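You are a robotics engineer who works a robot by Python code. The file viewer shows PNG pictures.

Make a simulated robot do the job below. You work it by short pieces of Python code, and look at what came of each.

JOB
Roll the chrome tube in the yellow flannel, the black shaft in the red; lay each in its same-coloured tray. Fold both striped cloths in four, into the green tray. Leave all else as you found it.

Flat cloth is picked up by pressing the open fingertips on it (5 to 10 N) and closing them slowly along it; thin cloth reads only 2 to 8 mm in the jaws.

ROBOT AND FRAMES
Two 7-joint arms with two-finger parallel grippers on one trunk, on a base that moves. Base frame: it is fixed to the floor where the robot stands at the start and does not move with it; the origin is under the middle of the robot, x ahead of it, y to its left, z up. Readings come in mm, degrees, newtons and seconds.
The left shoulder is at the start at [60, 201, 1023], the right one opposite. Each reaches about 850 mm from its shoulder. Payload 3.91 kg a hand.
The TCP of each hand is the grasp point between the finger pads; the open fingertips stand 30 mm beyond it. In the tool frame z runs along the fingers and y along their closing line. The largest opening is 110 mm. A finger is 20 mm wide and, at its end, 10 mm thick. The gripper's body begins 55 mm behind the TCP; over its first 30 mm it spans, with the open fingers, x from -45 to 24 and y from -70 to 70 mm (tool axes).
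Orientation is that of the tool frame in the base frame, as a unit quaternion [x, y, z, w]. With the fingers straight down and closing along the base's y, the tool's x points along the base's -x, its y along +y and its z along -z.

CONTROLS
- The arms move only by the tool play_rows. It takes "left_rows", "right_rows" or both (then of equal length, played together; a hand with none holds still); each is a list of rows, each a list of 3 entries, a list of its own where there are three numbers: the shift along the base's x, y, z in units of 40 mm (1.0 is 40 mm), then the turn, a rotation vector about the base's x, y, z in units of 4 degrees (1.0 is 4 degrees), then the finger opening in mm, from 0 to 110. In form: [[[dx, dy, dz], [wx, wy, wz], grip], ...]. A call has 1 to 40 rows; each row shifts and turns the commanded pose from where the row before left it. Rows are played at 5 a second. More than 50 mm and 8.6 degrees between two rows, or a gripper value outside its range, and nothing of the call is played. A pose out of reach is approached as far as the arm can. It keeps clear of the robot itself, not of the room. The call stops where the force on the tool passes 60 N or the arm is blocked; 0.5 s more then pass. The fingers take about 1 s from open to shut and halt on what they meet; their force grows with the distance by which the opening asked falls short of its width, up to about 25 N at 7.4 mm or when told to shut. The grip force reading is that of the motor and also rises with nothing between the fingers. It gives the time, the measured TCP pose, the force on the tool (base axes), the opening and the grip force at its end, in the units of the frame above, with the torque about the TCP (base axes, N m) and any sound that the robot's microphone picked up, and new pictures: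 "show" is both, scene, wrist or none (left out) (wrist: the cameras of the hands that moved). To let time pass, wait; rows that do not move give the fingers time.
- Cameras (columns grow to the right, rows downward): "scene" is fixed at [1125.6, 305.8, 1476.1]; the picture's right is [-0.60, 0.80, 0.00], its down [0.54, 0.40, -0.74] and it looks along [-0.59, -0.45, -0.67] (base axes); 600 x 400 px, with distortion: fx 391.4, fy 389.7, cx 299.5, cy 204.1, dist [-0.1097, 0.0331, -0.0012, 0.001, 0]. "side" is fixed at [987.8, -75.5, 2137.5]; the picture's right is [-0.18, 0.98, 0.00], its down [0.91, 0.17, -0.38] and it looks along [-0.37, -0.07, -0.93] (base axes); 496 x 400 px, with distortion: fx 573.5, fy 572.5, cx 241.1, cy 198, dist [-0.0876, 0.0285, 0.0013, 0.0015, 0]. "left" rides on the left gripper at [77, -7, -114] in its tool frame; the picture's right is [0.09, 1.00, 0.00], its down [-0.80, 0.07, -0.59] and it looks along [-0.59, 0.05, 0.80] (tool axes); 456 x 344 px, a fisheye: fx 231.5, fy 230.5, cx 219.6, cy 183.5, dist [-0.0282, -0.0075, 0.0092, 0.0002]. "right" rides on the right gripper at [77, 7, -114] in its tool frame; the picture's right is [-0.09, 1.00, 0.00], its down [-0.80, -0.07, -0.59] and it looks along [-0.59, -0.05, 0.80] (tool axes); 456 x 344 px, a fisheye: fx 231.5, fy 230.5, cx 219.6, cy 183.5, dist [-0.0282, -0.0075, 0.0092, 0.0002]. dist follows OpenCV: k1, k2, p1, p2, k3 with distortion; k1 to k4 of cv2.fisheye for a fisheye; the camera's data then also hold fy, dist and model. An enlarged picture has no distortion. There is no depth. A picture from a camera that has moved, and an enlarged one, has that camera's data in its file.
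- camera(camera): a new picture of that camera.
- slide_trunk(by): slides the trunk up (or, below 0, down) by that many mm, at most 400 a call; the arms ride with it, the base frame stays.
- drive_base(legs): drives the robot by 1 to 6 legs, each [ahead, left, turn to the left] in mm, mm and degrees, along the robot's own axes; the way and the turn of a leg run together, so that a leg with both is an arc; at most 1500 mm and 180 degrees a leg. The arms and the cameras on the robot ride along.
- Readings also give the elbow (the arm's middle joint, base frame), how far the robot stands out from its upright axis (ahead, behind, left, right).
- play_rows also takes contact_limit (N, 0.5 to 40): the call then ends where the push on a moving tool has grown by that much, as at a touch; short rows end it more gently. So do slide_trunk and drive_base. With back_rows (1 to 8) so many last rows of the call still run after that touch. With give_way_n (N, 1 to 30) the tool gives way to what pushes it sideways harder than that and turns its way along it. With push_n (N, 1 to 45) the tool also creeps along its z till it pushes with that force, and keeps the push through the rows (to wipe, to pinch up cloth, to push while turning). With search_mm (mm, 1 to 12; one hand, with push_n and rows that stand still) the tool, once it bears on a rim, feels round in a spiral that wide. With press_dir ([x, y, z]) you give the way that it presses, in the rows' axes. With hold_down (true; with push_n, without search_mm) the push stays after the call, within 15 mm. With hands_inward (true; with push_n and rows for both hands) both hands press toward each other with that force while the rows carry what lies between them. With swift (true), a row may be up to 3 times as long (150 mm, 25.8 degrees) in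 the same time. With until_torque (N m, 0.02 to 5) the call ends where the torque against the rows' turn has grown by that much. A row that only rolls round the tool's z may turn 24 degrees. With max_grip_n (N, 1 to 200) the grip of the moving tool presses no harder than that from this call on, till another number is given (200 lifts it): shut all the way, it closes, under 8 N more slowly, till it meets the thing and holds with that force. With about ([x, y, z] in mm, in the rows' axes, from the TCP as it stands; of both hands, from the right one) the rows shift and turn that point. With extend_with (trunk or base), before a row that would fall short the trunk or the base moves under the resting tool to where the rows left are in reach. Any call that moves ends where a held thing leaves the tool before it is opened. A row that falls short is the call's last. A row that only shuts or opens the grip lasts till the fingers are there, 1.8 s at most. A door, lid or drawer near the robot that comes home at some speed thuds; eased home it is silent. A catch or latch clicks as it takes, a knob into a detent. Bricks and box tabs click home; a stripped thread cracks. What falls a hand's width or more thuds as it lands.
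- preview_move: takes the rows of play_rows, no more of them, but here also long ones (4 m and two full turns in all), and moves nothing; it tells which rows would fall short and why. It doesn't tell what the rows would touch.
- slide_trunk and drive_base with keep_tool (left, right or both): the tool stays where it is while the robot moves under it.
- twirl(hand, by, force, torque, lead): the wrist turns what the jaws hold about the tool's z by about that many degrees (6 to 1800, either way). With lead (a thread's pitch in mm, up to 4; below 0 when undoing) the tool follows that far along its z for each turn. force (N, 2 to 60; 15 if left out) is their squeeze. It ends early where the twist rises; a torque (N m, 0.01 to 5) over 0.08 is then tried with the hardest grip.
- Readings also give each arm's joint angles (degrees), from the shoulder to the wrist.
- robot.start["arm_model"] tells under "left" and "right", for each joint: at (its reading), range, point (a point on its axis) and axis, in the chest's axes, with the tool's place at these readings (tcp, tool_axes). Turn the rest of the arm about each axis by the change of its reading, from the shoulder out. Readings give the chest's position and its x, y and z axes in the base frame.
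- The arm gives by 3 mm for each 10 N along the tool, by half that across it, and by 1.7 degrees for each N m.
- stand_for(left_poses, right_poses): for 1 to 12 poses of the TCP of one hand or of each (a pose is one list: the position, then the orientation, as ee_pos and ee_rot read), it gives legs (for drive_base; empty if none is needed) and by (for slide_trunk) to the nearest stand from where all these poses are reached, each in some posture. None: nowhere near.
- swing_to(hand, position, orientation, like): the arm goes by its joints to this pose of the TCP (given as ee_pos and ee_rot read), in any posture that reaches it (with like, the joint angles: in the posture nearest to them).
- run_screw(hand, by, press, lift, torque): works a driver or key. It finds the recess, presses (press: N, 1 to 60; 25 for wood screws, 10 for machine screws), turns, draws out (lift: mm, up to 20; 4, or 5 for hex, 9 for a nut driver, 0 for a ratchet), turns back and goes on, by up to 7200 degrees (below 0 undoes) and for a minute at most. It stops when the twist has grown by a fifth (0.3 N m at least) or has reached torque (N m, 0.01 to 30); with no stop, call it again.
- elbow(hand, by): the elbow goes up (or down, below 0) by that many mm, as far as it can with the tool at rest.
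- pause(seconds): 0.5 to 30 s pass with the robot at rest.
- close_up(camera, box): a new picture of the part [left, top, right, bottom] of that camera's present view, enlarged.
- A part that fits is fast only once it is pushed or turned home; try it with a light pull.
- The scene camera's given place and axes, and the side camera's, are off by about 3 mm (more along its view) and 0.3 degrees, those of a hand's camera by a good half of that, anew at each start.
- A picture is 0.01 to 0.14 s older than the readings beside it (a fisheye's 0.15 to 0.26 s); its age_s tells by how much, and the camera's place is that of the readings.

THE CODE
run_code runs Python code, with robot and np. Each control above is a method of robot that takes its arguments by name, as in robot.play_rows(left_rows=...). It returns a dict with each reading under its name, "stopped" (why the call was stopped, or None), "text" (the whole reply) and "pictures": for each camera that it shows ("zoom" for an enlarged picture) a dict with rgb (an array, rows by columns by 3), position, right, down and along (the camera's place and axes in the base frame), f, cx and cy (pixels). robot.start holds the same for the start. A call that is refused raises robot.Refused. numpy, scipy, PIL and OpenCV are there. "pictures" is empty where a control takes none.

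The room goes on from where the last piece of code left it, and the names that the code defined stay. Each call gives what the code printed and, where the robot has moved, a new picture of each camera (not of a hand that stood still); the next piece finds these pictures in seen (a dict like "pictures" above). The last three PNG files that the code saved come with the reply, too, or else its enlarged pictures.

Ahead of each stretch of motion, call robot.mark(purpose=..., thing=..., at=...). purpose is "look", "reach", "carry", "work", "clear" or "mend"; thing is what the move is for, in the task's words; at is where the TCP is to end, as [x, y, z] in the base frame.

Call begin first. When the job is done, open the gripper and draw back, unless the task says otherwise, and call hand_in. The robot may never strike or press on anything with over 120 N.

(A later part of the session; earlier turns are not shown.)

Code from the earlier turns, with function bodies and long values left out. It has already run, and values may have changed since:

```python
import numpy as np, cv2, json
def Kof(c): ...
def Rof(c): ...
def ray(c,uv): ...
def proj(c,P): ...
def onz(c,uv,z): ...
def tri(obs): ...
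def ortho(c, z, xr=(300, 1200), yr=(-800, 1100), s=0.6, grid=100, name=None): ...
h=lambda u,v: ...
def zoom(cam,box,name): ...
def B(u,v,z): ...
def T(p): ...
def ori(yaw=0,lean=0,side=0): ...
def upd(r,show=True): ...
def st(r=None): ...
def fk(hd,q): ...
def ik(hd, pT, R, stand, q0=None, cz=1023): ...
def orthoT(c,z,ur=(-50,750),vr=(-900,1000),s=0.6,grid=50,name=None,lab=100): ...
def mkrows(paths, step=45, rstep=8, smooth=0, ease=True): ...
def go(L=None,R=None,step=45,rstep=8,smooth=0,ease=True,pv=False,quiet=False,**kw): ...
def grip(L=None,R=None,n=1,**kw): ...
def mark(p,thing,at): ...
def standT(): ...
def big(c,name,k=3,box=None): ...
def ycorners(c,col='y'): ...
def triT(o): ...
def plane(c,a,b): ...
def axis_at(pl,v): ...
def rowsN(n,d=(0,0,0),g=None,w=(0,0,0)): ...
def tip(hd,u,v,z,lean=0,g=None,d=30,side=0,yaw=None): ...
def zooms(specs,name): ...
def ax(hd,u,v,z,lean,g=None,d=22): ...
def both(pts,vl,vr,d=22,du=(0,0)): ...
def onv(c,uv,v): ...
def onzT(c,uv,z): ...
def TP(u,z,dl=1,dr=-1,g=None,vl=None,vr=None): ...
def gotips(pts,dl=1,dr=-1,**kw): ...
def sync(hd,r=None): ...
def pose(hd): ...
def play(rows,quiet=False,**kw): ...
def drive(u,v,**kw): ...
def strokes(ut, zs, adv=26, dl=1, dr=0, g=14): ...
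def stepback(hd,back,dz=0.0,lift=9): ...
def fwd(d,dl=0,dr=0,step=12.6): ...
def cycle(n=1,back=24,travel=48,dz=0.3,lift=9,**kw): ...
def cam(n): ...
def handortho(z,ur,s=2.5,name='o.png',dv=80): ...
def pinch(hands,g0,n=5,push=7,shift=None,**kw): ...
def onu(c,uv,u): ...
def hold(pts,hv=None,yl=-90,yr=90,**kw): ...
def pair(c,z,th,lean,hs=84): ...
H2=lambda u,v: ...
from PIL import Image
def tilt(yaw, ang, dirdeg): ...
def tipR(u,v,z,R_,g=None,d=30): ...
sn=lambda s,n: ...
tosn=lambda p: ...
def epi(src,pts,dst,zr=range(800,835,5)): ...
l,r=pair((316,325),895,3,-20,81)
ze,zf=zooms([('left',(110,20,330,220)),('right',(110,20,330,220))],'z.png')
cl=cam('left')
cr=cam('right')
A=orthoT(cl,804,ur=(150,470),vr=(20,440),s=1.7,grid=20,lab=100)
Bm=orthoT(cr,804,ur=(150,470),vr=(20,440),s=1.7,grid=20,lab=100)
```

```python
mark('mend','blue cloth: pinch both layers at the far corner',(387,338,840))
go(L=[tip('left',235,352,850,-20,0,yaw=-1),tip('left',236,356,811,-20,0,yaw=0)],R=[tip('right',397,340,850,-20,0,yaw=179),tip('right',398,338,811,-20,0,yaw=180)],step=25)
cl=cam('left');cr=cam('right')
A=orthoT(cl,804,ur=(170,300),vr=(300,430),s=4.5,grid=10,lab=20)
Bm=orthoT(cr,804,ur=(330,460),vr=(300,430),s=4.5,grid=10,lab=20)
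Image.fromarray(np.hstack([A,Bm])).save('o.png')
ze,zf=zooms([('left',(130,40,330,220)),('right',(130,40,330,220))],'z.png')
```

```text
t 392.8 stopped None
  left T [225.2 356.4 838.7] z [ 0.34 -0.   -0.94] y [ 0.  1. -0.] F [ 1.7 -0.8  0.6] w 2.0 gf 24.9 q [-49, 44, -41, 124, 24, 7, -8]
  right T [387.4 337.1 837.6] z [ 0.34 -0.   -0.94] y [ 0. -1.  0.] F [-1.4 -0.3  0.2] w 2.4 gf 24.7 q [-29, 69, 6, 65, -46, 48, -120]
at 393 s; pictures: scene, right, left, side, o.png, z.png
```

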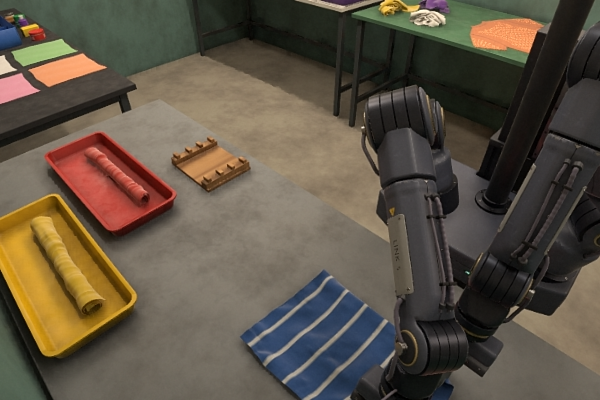

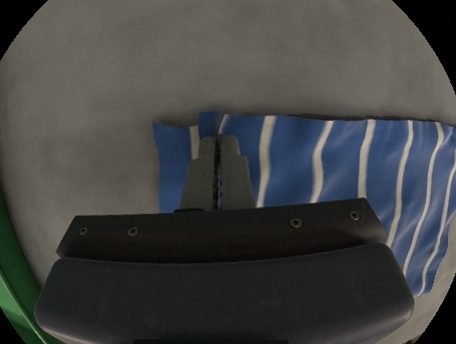

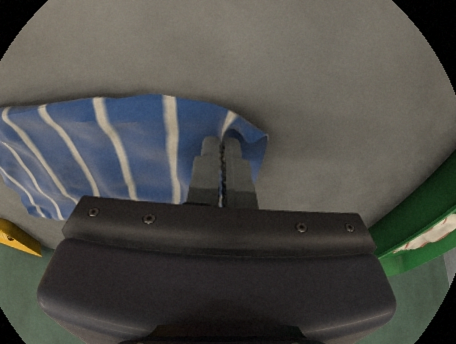

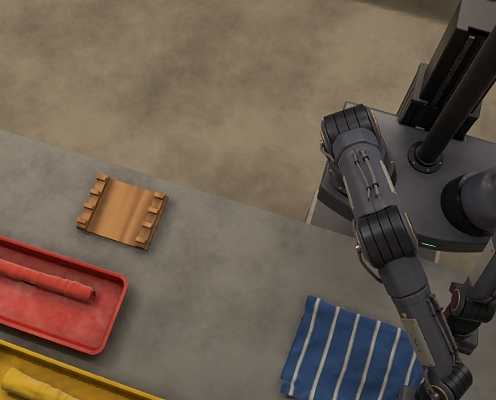

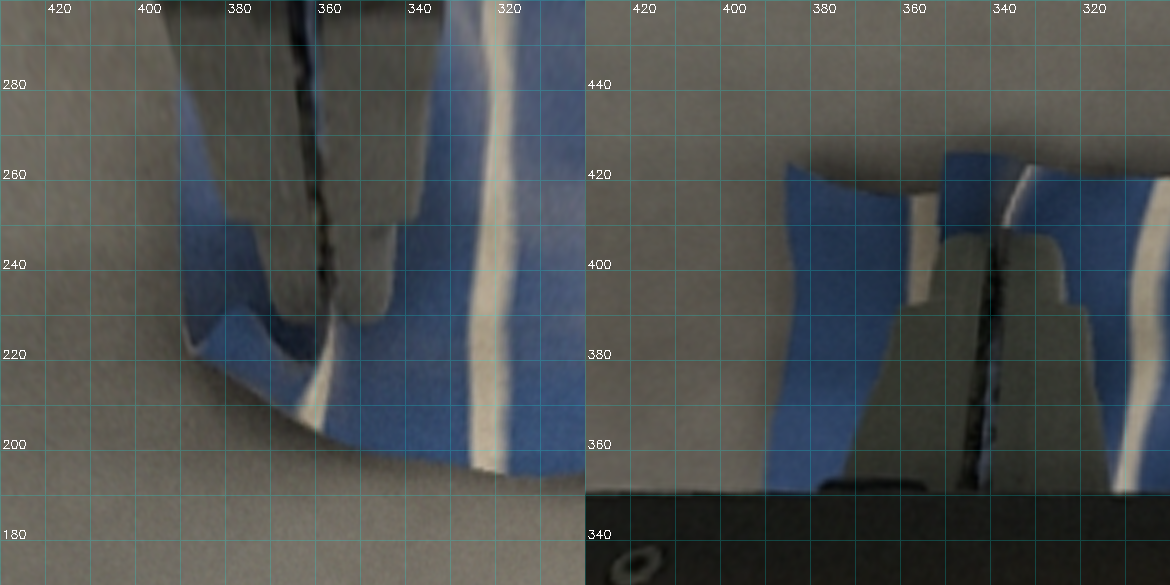

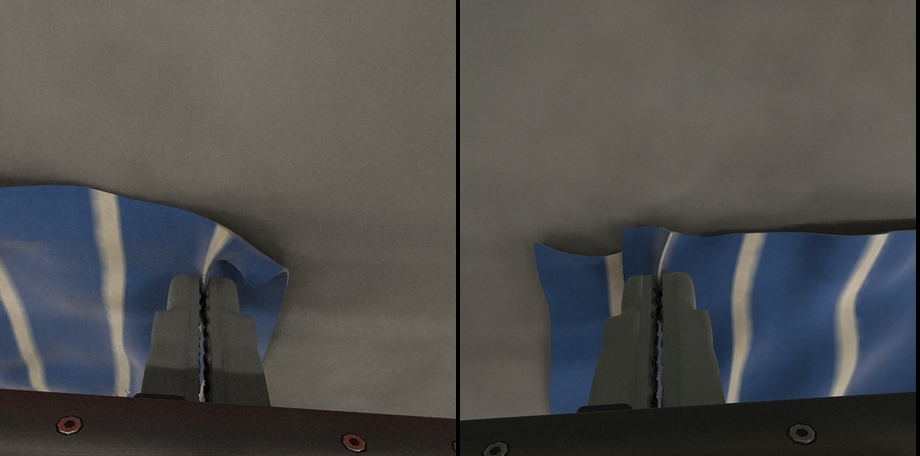

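```python
play({'right':rowsN(4,(-0.75,18/4,0.6),[10,20,30,40])+rowsN(1,g=40)})
cr=cam('right')
Bm=orthoT(cr,804,ur=(330,460),vr=(300,430),s=4.5,grid=10,lab=20,name='o.png')
zf=zoom('right',(160,80,280,200),'z.png')
```

```text
t 394.0 stopped None
  left T [225.2 356.4 838.8] z [ 0.34 -0.   -0.94] y [ 0.01  1.   -0.  ] F [ 0.7 -0.7  0.7] w 2.0 gf 24.9 q [-49, 44, -41, 124, 24, 7, -8]
  right T [384.3 355.2 839.5] z [ 0.34 -0.01 -0.94] y [ 0.   -1.    0.01] F [-0.2 -0.4  0. ] w 40.1 gf 0.0 q [-31, 71, 6, 62, -46, 50, -120]
at 394 s; pictures: scene, right, side, o.png, z.png
```

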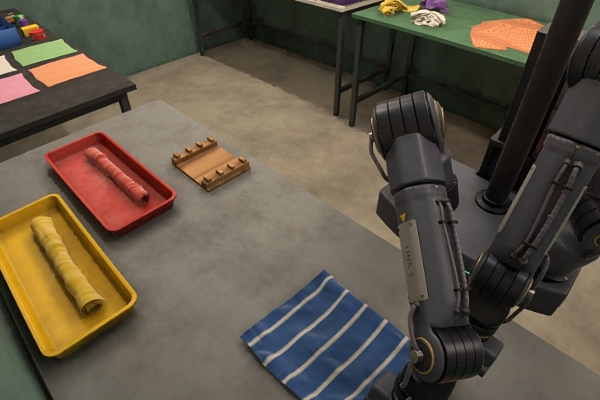

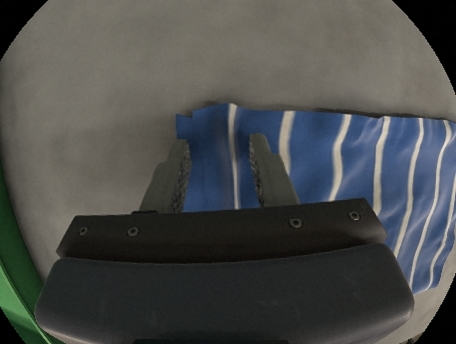

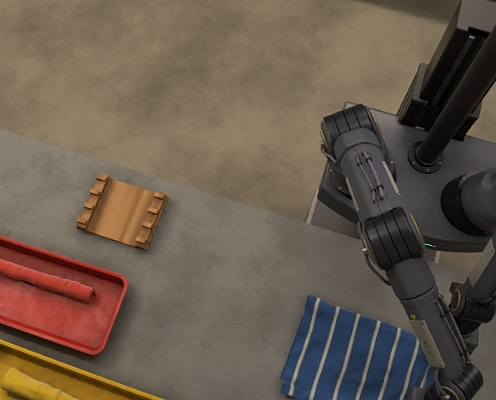

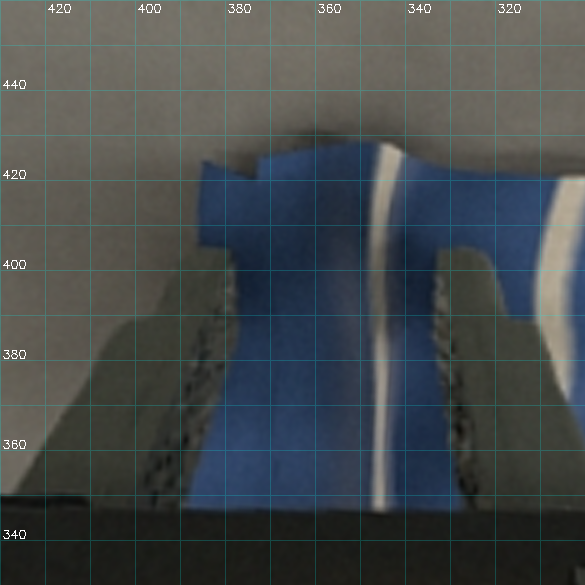

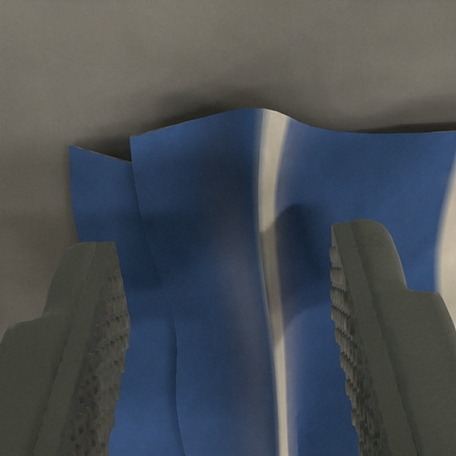

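```python
go(R=[tip('right',395,355,808,-20,40,yaw=180)],quiet=True,ease=False)
pinch(['right'],40,n=8,push=6,shift={'right':(0,-16,0)},press_dir=[0,0,-1])
zf=zoom('right',(160,80,280,200),'z.png')
```

```text
t 398.0 stopped None
  left T [225.3 356.4 838.8] z [ 0.34 -0.   -0.94] y [ 0.01  1.   -0.  ] F [ 1.3 -0.8  0.7] w 2.0 gf 24.5 q [-49, 44, -41, 124, 24, 7, -8]
  right T [384.5 339.3 833.5] z [ 0.35  0.   -0.94] y [ 0.01 -1.   -0.  ] F [-1.1  1.   5. ] w 3.7 gf 24.7 q [-30, 69, 5, 66, -47, 47, -119]
at 398 s; pictures: scene, right, side, z.png
```

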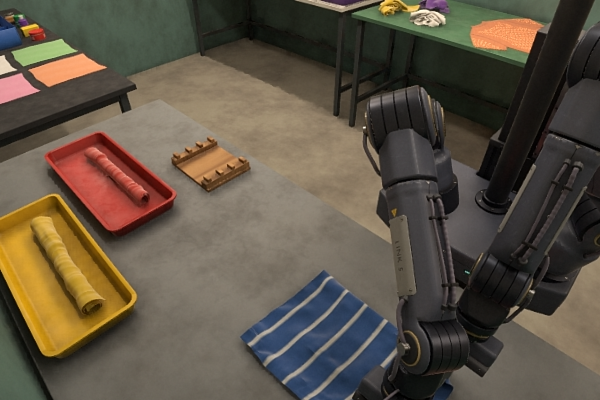

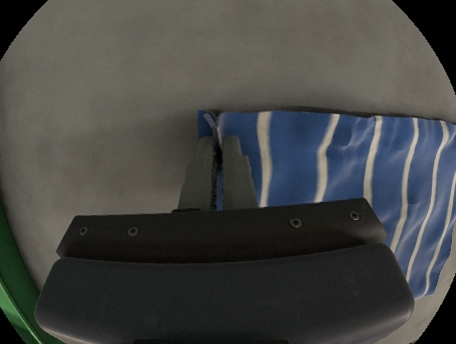

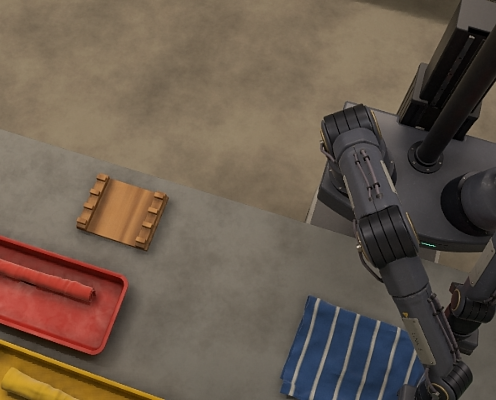

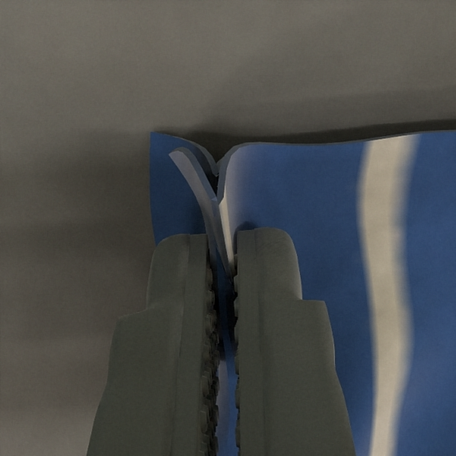

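```python
WP=[((315,335),850,6,-20),((316,295),935,6,-20),((320,245),1030,8,-22),((330,235),1120,22,-25),((342,280),1175,58,-28),((345,333),1180,90,-30)]
Lw=[];Rw=[]
for c_,z_,th_,le_ in WP:
    l,r=pair(c_,z_,th_,le_,80); Lw.append(l);Rw.append(r)
go(L=Lw,R=Rw,smooth=1,step=35,rstep=6,pv=True)
```

```text
23 rows: every row is in reach
at 398 s; pictures: scene, side
```

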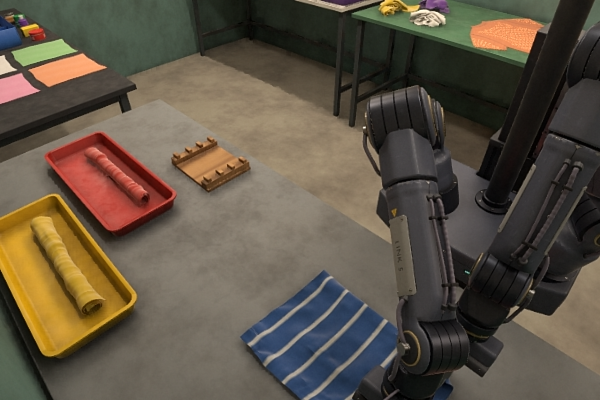

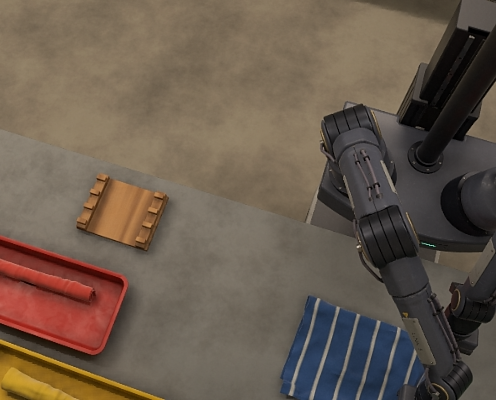

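```python
mark('carry','folded blue striped cloth to the green tray',(386,287,963))
go(L=Lw[:2],R=Rw[:2],smooth=1,step=35,rstep=6)
ze,zf=zooms([('left',(110,20,330,220)),('right',(110,20,330,220))],'z.png')
```

```text
t 400.2 stopped None
  left T [225.8 303.4 962.3] z [ 0.34  0.01 -0.94] y [0.09 0.99 0.04] F [ 1.1 -1.1  0.6] w 2.0 gf 25.0 q [-78, 40, -64, 115, 17, 34, 2]
  right T [384.3 285.1 960.9] z [ 0.34 -0.01 -0.94] y [-0.1  -0.99 -0.03] F [-0.8 -0.4 -0.3] w 3.7 gf 25.1 q [-27, 53, 8, 69, -41, 58, -123]
resync right 3.0 0.4
at 400 s; pictures: scene, right, left, side, z.png
```

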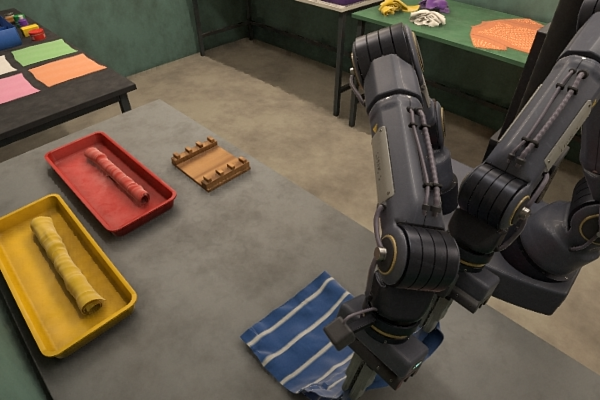

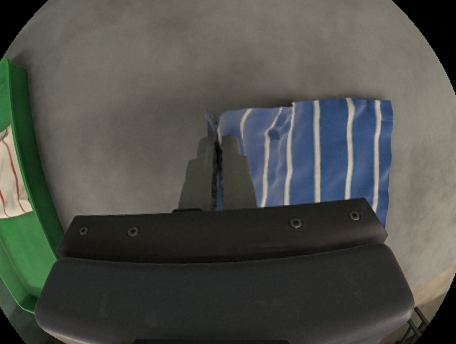

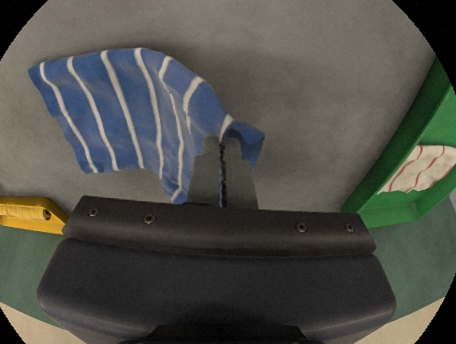

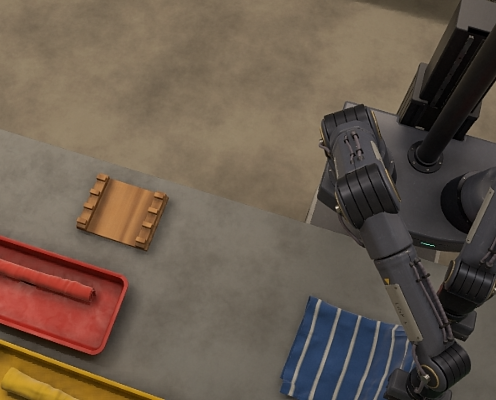

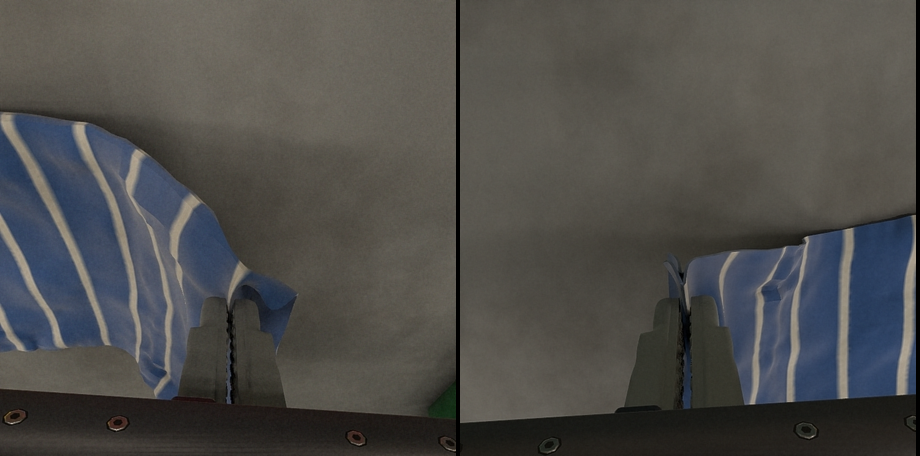

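```python
mark('carry','folded blue striped cloth to the green tray',(330,253,1206))
go(L=Lw[2:],R=Rw[2:],smooth=1,step=35,rstep=6)
ze,zf=zooms([('left',(60,20,330,220)),('right',(120,20,390,220))],'z.png')
print(standT())
```

```text
t 404.5 stopped None
  left T [ 329.5  412.7 1205.4] z [ 0.5  -0.   -0.87] y [ 0.87 -0.01  0.5 ] F [ 0.1 -3.   1. ] w 2.0 gf 25.2 q [-61, 20, -55, 76, -7, 65, -83]
  right T [ 331.   254.2 1206.3] z [ 0.5  -0.   -0.87] y [-0.87 -0.   -0.5 ] F [-0.1  1.3 -0.4] w 3.7 gf 24.6 q [-43, 33, -1, 61, -34, 77, -48]
(array([-201.5,  236.1]), -7.5)
at 405 s; pictures: scene, right, left, side, z.png
```

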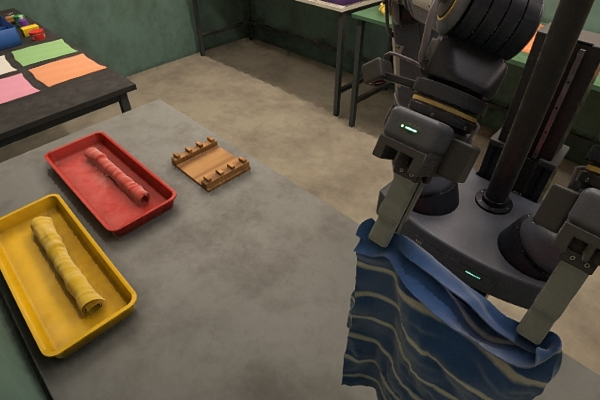

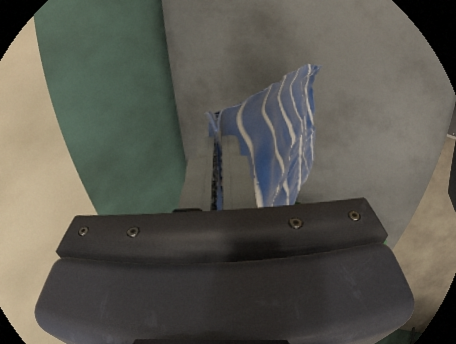

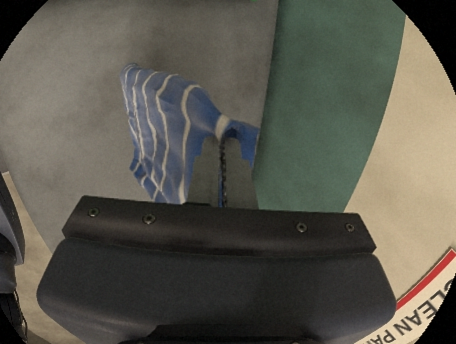

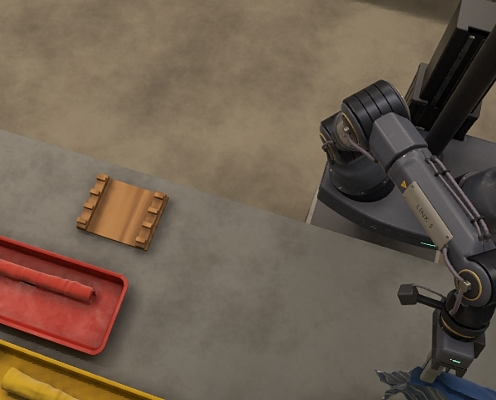

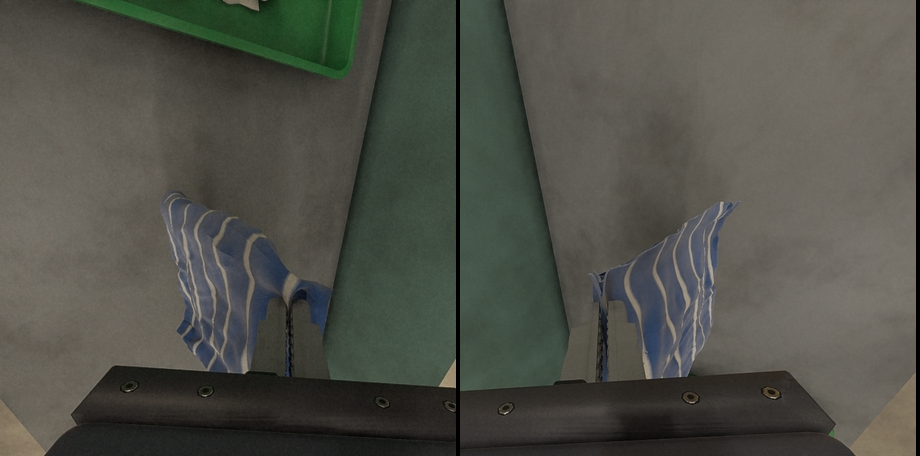

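```python
s1=zoom('scene',(320,200,580,400),'s1.png')
zf=zoom('right',(260,45,350,135),'zf.png')
cs=cam('scene');cr=cam('right')
print(triT([(cs,(342,384)),(cr,(319,67))]))
for u in (320,335,350): print(onu(cs,(342,384),u),onu(cr,(319,67),u),onu(cam('left'),(122,68),u))
```

```text
(array([331.3, 238.4, 763.2]), array([2.1, 2.1]))
[320.  229.6 729.7] [320.  229.7 851.9] [320.  436.2 877.2]
[335.  238.2 770. ] [335.  245.1 720.8] [335.  421.1 757.3]
[350.  246.8 810.3] [350.  260.5 589.8] [350.  406.1 637.4]
at 405 s; pictures: s1.png, zf.png
```

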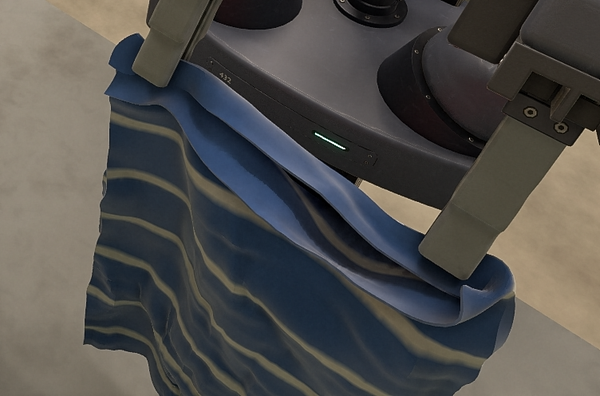

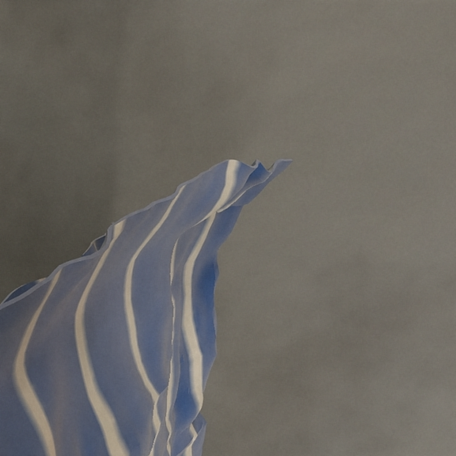

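```python
za,zb,zc=zooms([('scene',(325,320,405,400)),('right',(260,45,350,135)),('left',(100,45,190,135))],'z.png')
cs=cam('scene')
for px in [(342,384)]:
    for v in (215,225,235): print(onv(cs,px,v))
```

```text
[294.7 215.  661.7]
[312.1 225.  708.4]
[329.4 235.  755.1]
at 405 s; pictures: z.png
```

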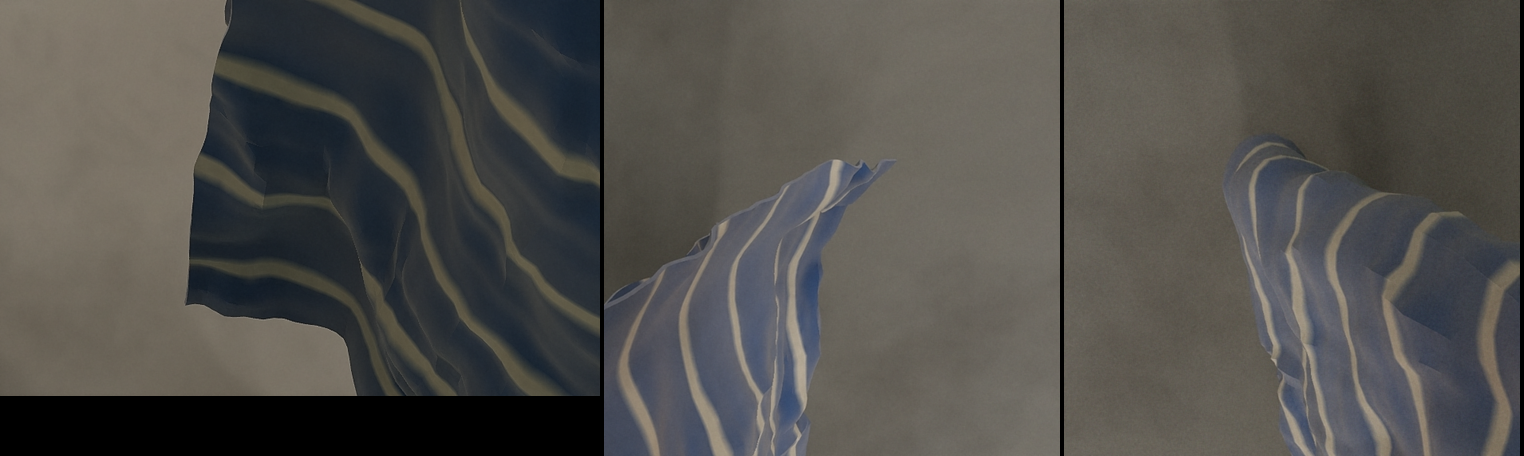

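```python
mark('carry','folded blue striped cloth to the green tray',(287,678,1206))
r=drive(-245,660)
ze,zf=zooms([('left',(20,0,330,230)),('right',(120,0,430,230))],'z.png')
cl=cam('left');cr=cam('right')
A=orthoT(cl,806,ur=(30,560),vr=(560,960),s=1.4,grid=20,lab=100)
Bm=orthoT(cr,806,ur=(30,560),vr=(560,960),s=1.4,grid=20,lab=100)
Image.fromarray(np.hstack([A,Bm])).save('o.png')
```

```text
t 408.2 stopped None
  left T [ 290.4  830.9 1204.9] z [ 0.5  -0.01 -0.87] y [ 0.87 -0.01  0.5 ] F [ 0.5 -3.1  1. ] w 2.0 gf 24.7 q [-61, 20, -55, 76, -7, 65, -83]
  right T [ 290.   671.6 1206.3] z [ 0.5  -0.   -0.87] y [-0.87  0.01 -0.5 ] F [ 0.   1.9 -0.9] w 3.7 gf 25.5 q [-43, 33, -1, 61, -34, 77, -49]
(array([-239.3,  659. ]), -8.0)
at 409 s; pictures: scene, right, left, side, z.png, o.png
```

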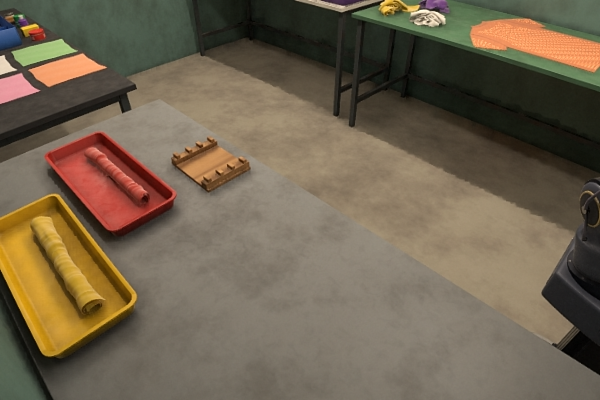

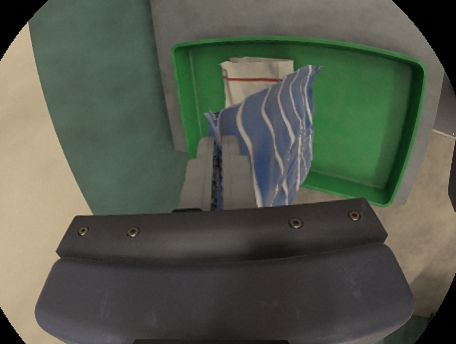

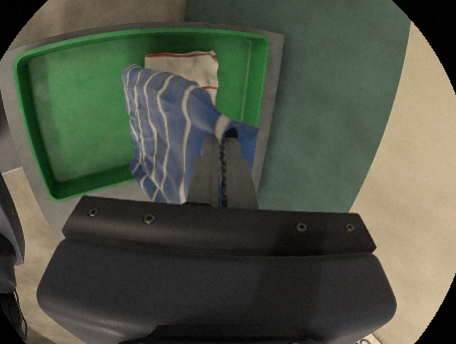

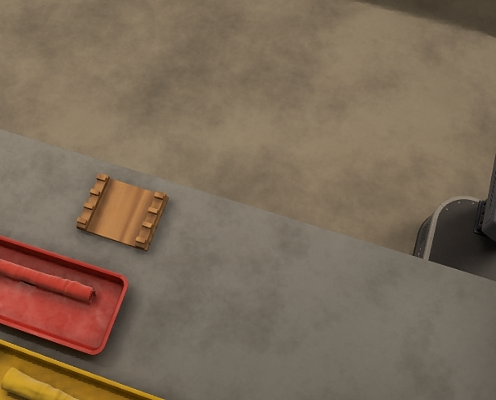

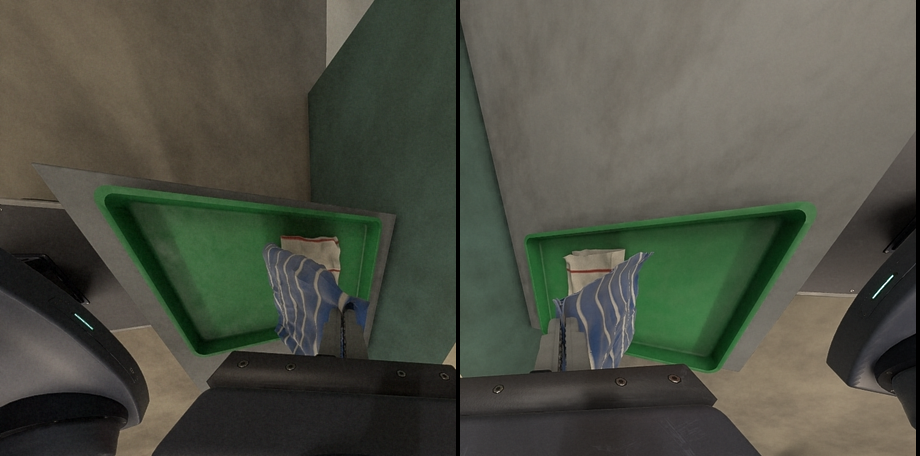

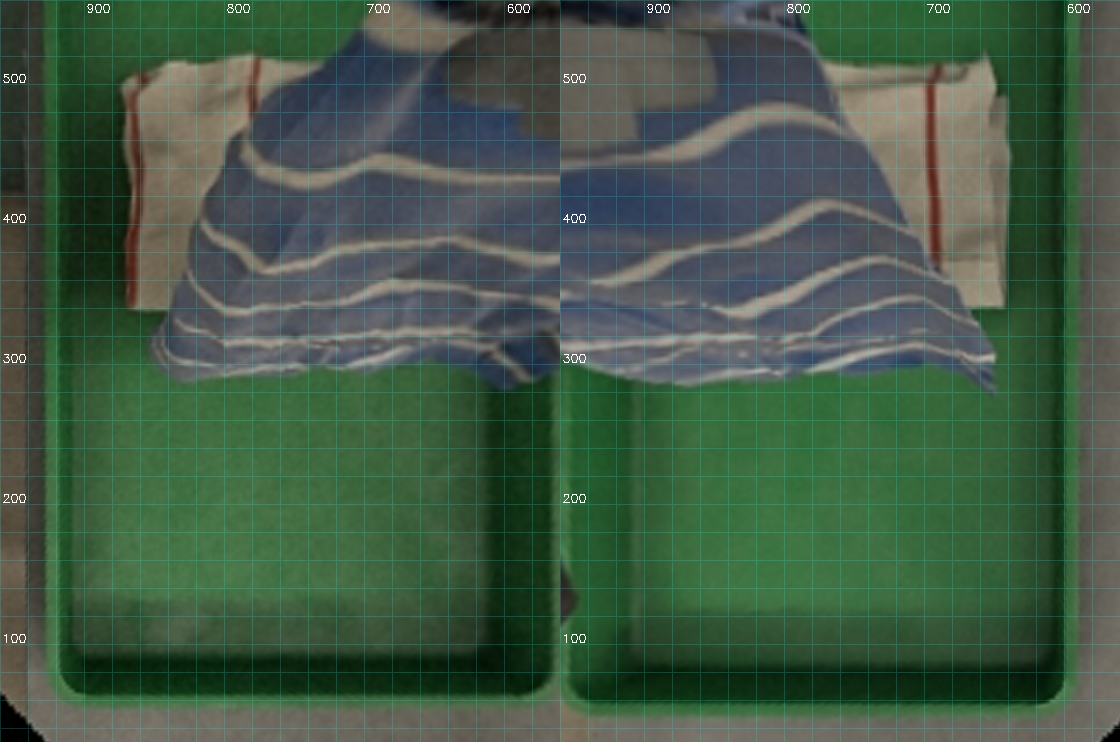

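```python
HV=[836.5,679]
P=[(328,1150,-30),(322,1120,-30),(280,1085,-28),(190,1010,-20),(110,950,-8),(62,925,2)]
hold(P,smooth=1,step=32,pv=True)
mark('work','blue striped cloth: lay the lower half in the green tray',(63,679,955))
hold(P,smooth=1,step=32)
cl=cam('left');cr=cam('right')
A=orthoT(cl,808,ur=(30,420),vr=(580,940),s=1.8,grid=20,lab=100)
Bm=orthoT(cr,808,ur=(30,420),vr=(580,940),s=1.8,grid=20,lab=100)
Image.fromarray(np.hstack([A,Bm])).save('o.png')
ze,zf=zooms([('left',(230,60,430,230)),('right',(20,70,220,230))],'z.png')
```

```text
13 rows: every row is in reach
t 412.1 stopped None
  left T [ 62.7 835.5 955.3] z [-0.03  0.   -1.  ] y [ 1.   -0.   -0.03] F [ 0.6 -0.7  0.7] w 2.0 gf 25.1 q [-72, 11, -62, 128, -13, 53, -70]
  right T [ 62.7 678.4 954.9] z [-0.03 -0.   -1.  ] y [-1.    0.    0.03] F [-0.1  0.6  0. ] w 3.4 gf 25.1 q [-42, 29, 5, 112, -18, 56, -31]
at 412 s; pictures: scene, right, left, side, o.png, z.png
```

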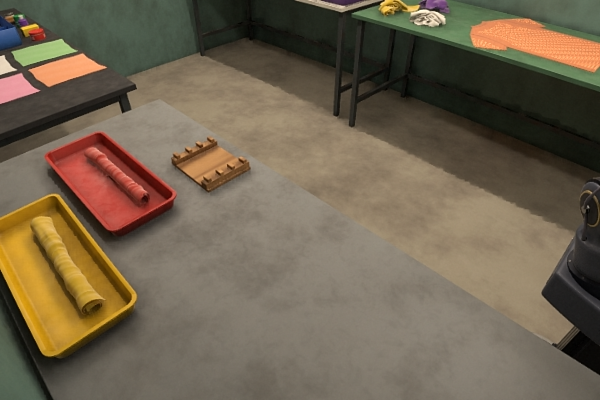

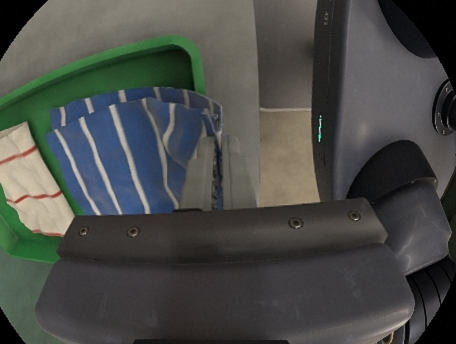

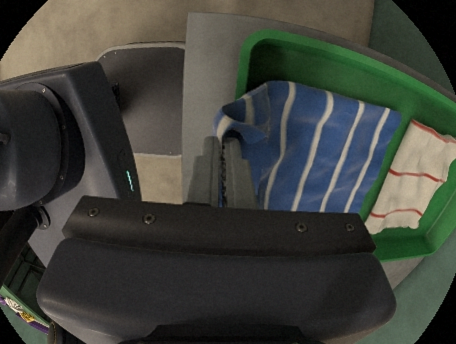

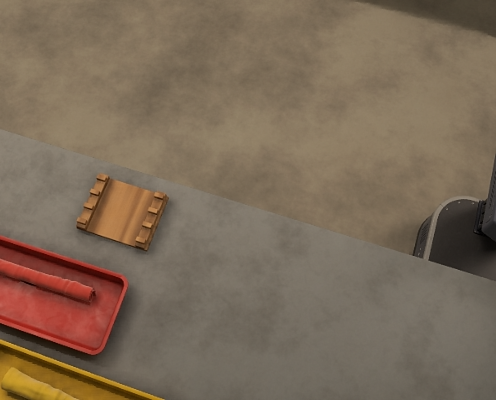

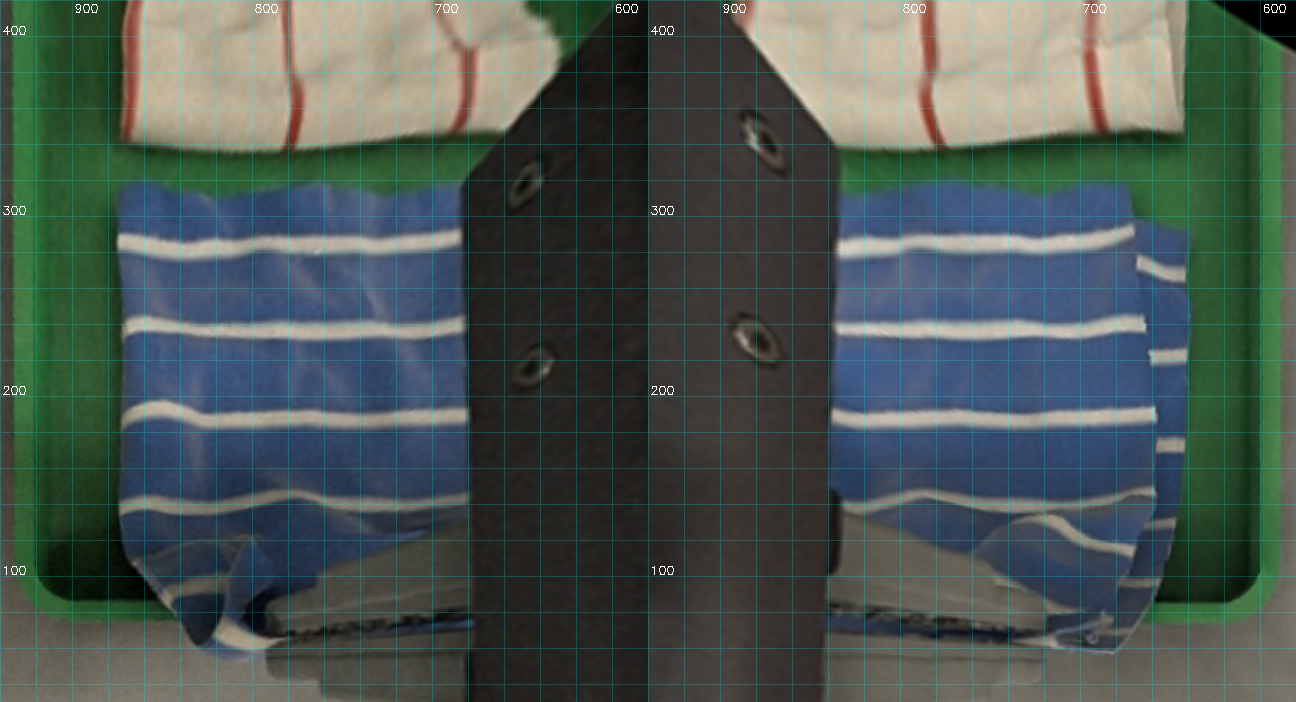

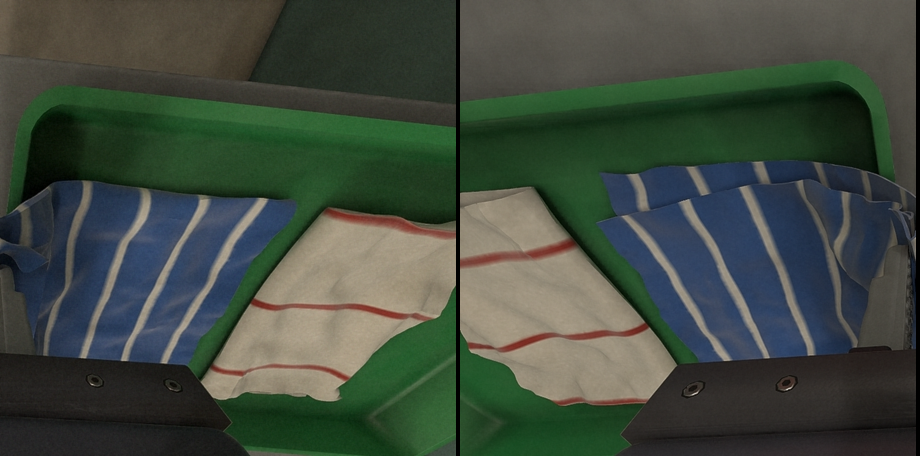

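```python
ze,zf=zooms([('left',(190,70,310,210)),('right',(140,80,260,210))],'z.png')
Image.open('z.png').resize((1600,800),Image.LANCZOS).save('z.png')
```

```text
at 412 s; pictures: z.png
```

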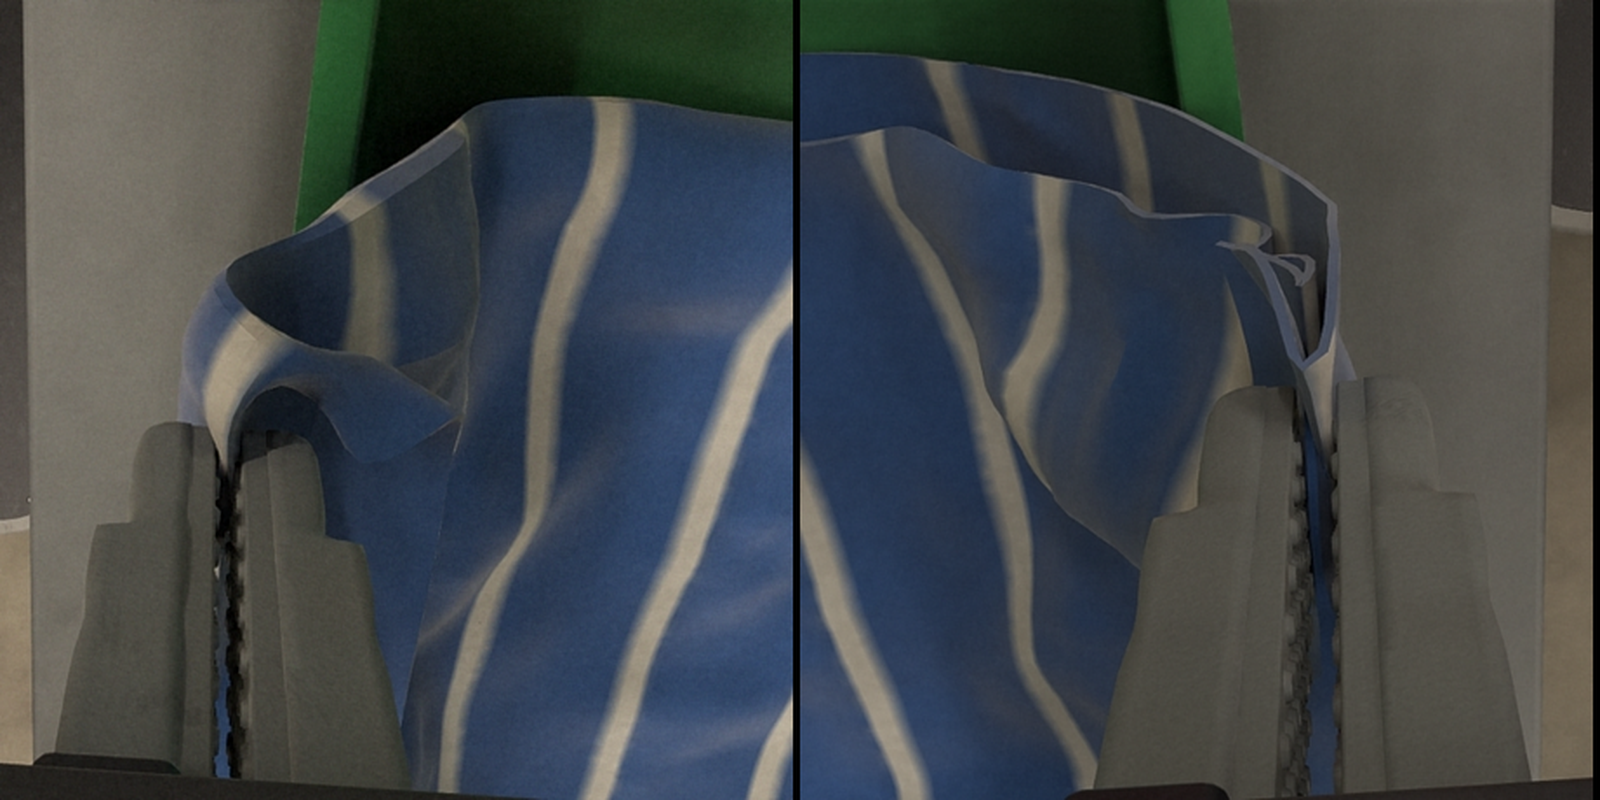

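```python
P=[(130,936,4),(200,928,7),(255,900,10),(274,866,13),(264,821,15)]
hold(P,smooth=1,step=26,pv=True)
mark('work','blue striped cloth: second fold',(272,679,850))
hold(P,smooth=1,step=26)
cl=cam('left');cr=cam('right')
A=orthoT(cl,810,ur=(80,380),vr=(700,940),s=2.4,grid=20,lab=100)
Bm=orthoT(cr,810,ur=(80,380),vr=(580,820),s=2.4,grid=20,lab=100)
Image.fromarray(np.hstack([A,Bm])).save('o.png')
ze,zf=zooms([('left',(60,50,340,220)),('right',(110,50,390,220))],'z.png')
```

```text
13 rows: every row is in reach
t 415.4 stopped None
  left T [271.1 835.6 850.1] z [-0.26 -0.   -0.97] y [ 0.97  0.   -0.26] F [ 0.7 -0.4  0.7] w 2.0 gf 24.9 q [-26, 57, -40, 79, 14, 67, -97]
  right T [271.6 678.8 850.5] z [-0.26 -0.   -0.97] y [-0.97  0.    0.26] F [-0.1  1.   1.9] w 3.4 gf 25.2 q [-22, 65, 4, 63, -16, 74, -56]
at 415 s; pictures: scene, right, left, side, o.png, z.png
```

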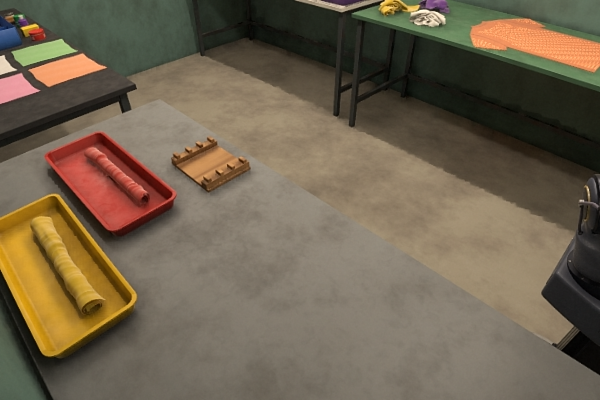

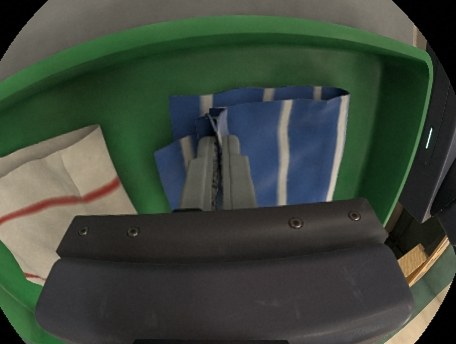

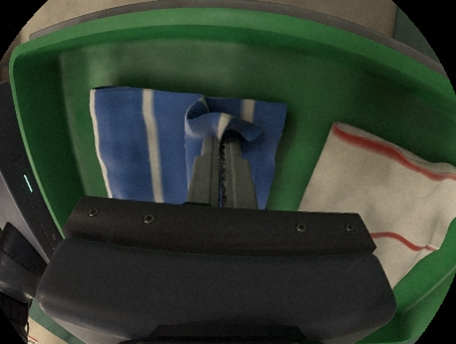

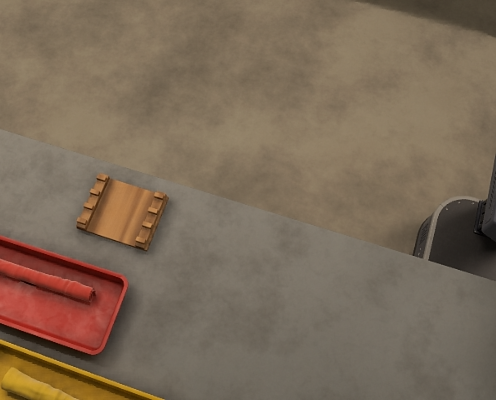

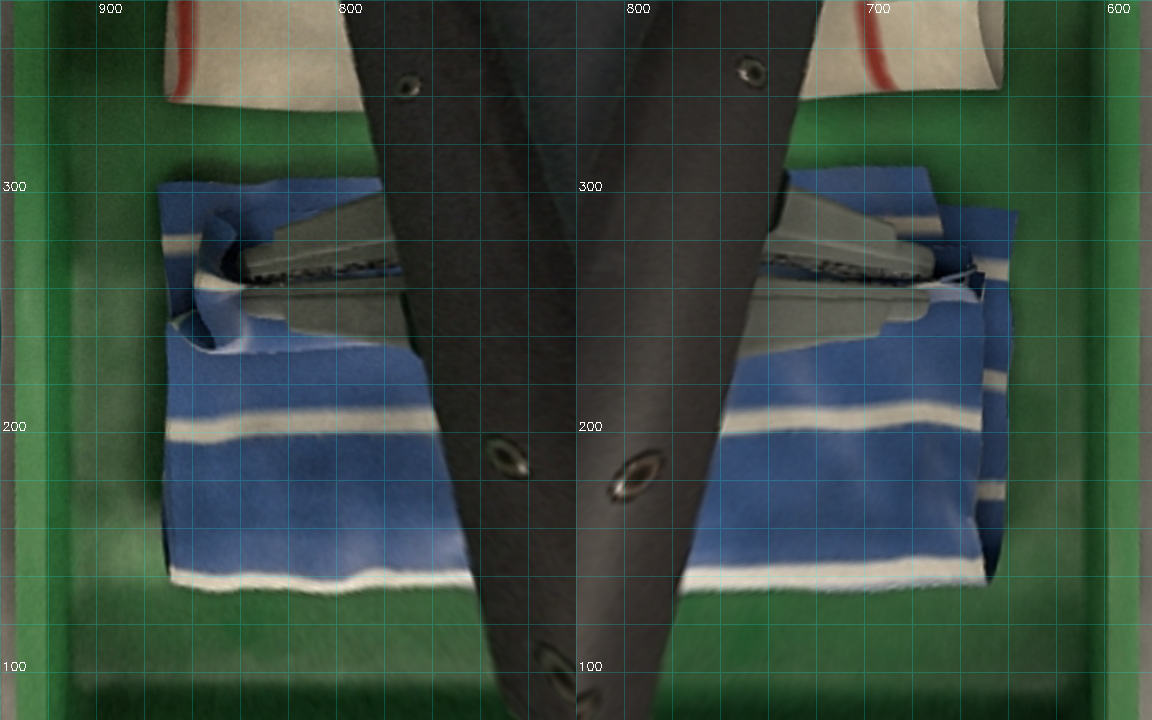

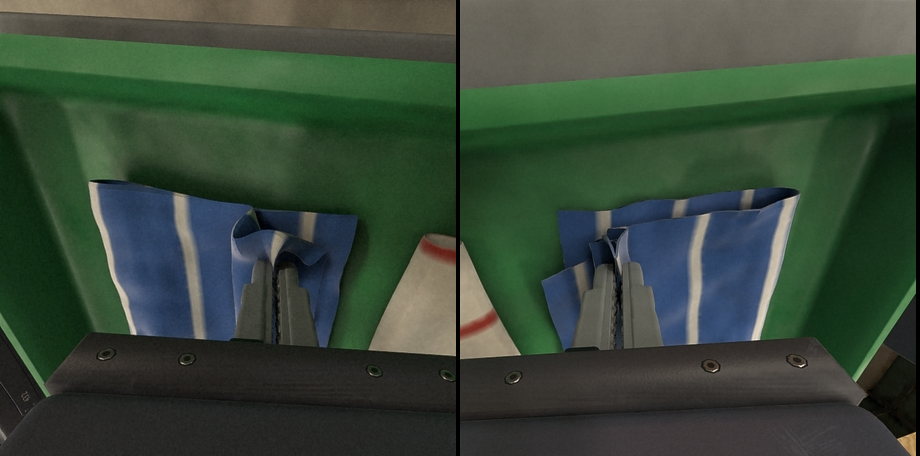

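```python
PR=[(240,866,12),(182,900,8),(122,903,4)]
mark('mend','blue striped cloth: set the second fold on the middle',(124,679,933))
go(L=[tip('left',u+6,836,z+4,l) for u,z,l in PR],R=[tip('right',u,679,z,l) for u,z,l in PR],smooth=1,step=28,quiet=True)
PR=[(165,902,7),(212,868,11),(238,821,14)]
mark('work','blue striped cloth: second fold',(245,677,850))
go(L=[tip('left',u+14,834,z+(4 if z>830 else 0),l) for u,z,l in PR],R=[tip('right',u,677,z,l) for u,z,l in PR],smooth=1,step=24)
cl=cam('left');cr=cam('right')
A=orthoT(cl,810,ur=(80,380),vr=(700,940),s=2.4,grid=20,lab=100)
Bm=orthoT(cr,810,ur=(80,380),vr=(580,820),s=2.4,grid=20,lab=100)
Image.fromarray(np.hstack([A,Bm])).save('o.png')
ze,zf=zooms([('left',(80,60,320,220)),('right',(120,60,360,220))],'z.png')
```

```text
t 420.4 stopped None
  left T [258.7 833.1 851.3] z [-0.24  0.   -0.97] y [ 0.97  0.   -0.24] F [-0.3 -0.3  0.6] w 2.0 gf 24.7 q [-28, 55, -40, 83, 14, 64, -96]
  right T [245.  677.2 850.3] z [-0.24  0.   -0.97] y [-0.97  0.    0.24] F [-0.6  0.8  0.8] w 3.4 gf 25.3 q [-23, 61, 3, 72, -16, 68, -54]
at 420 s; pictures: scene, right, left, side, o.png, z.png
```

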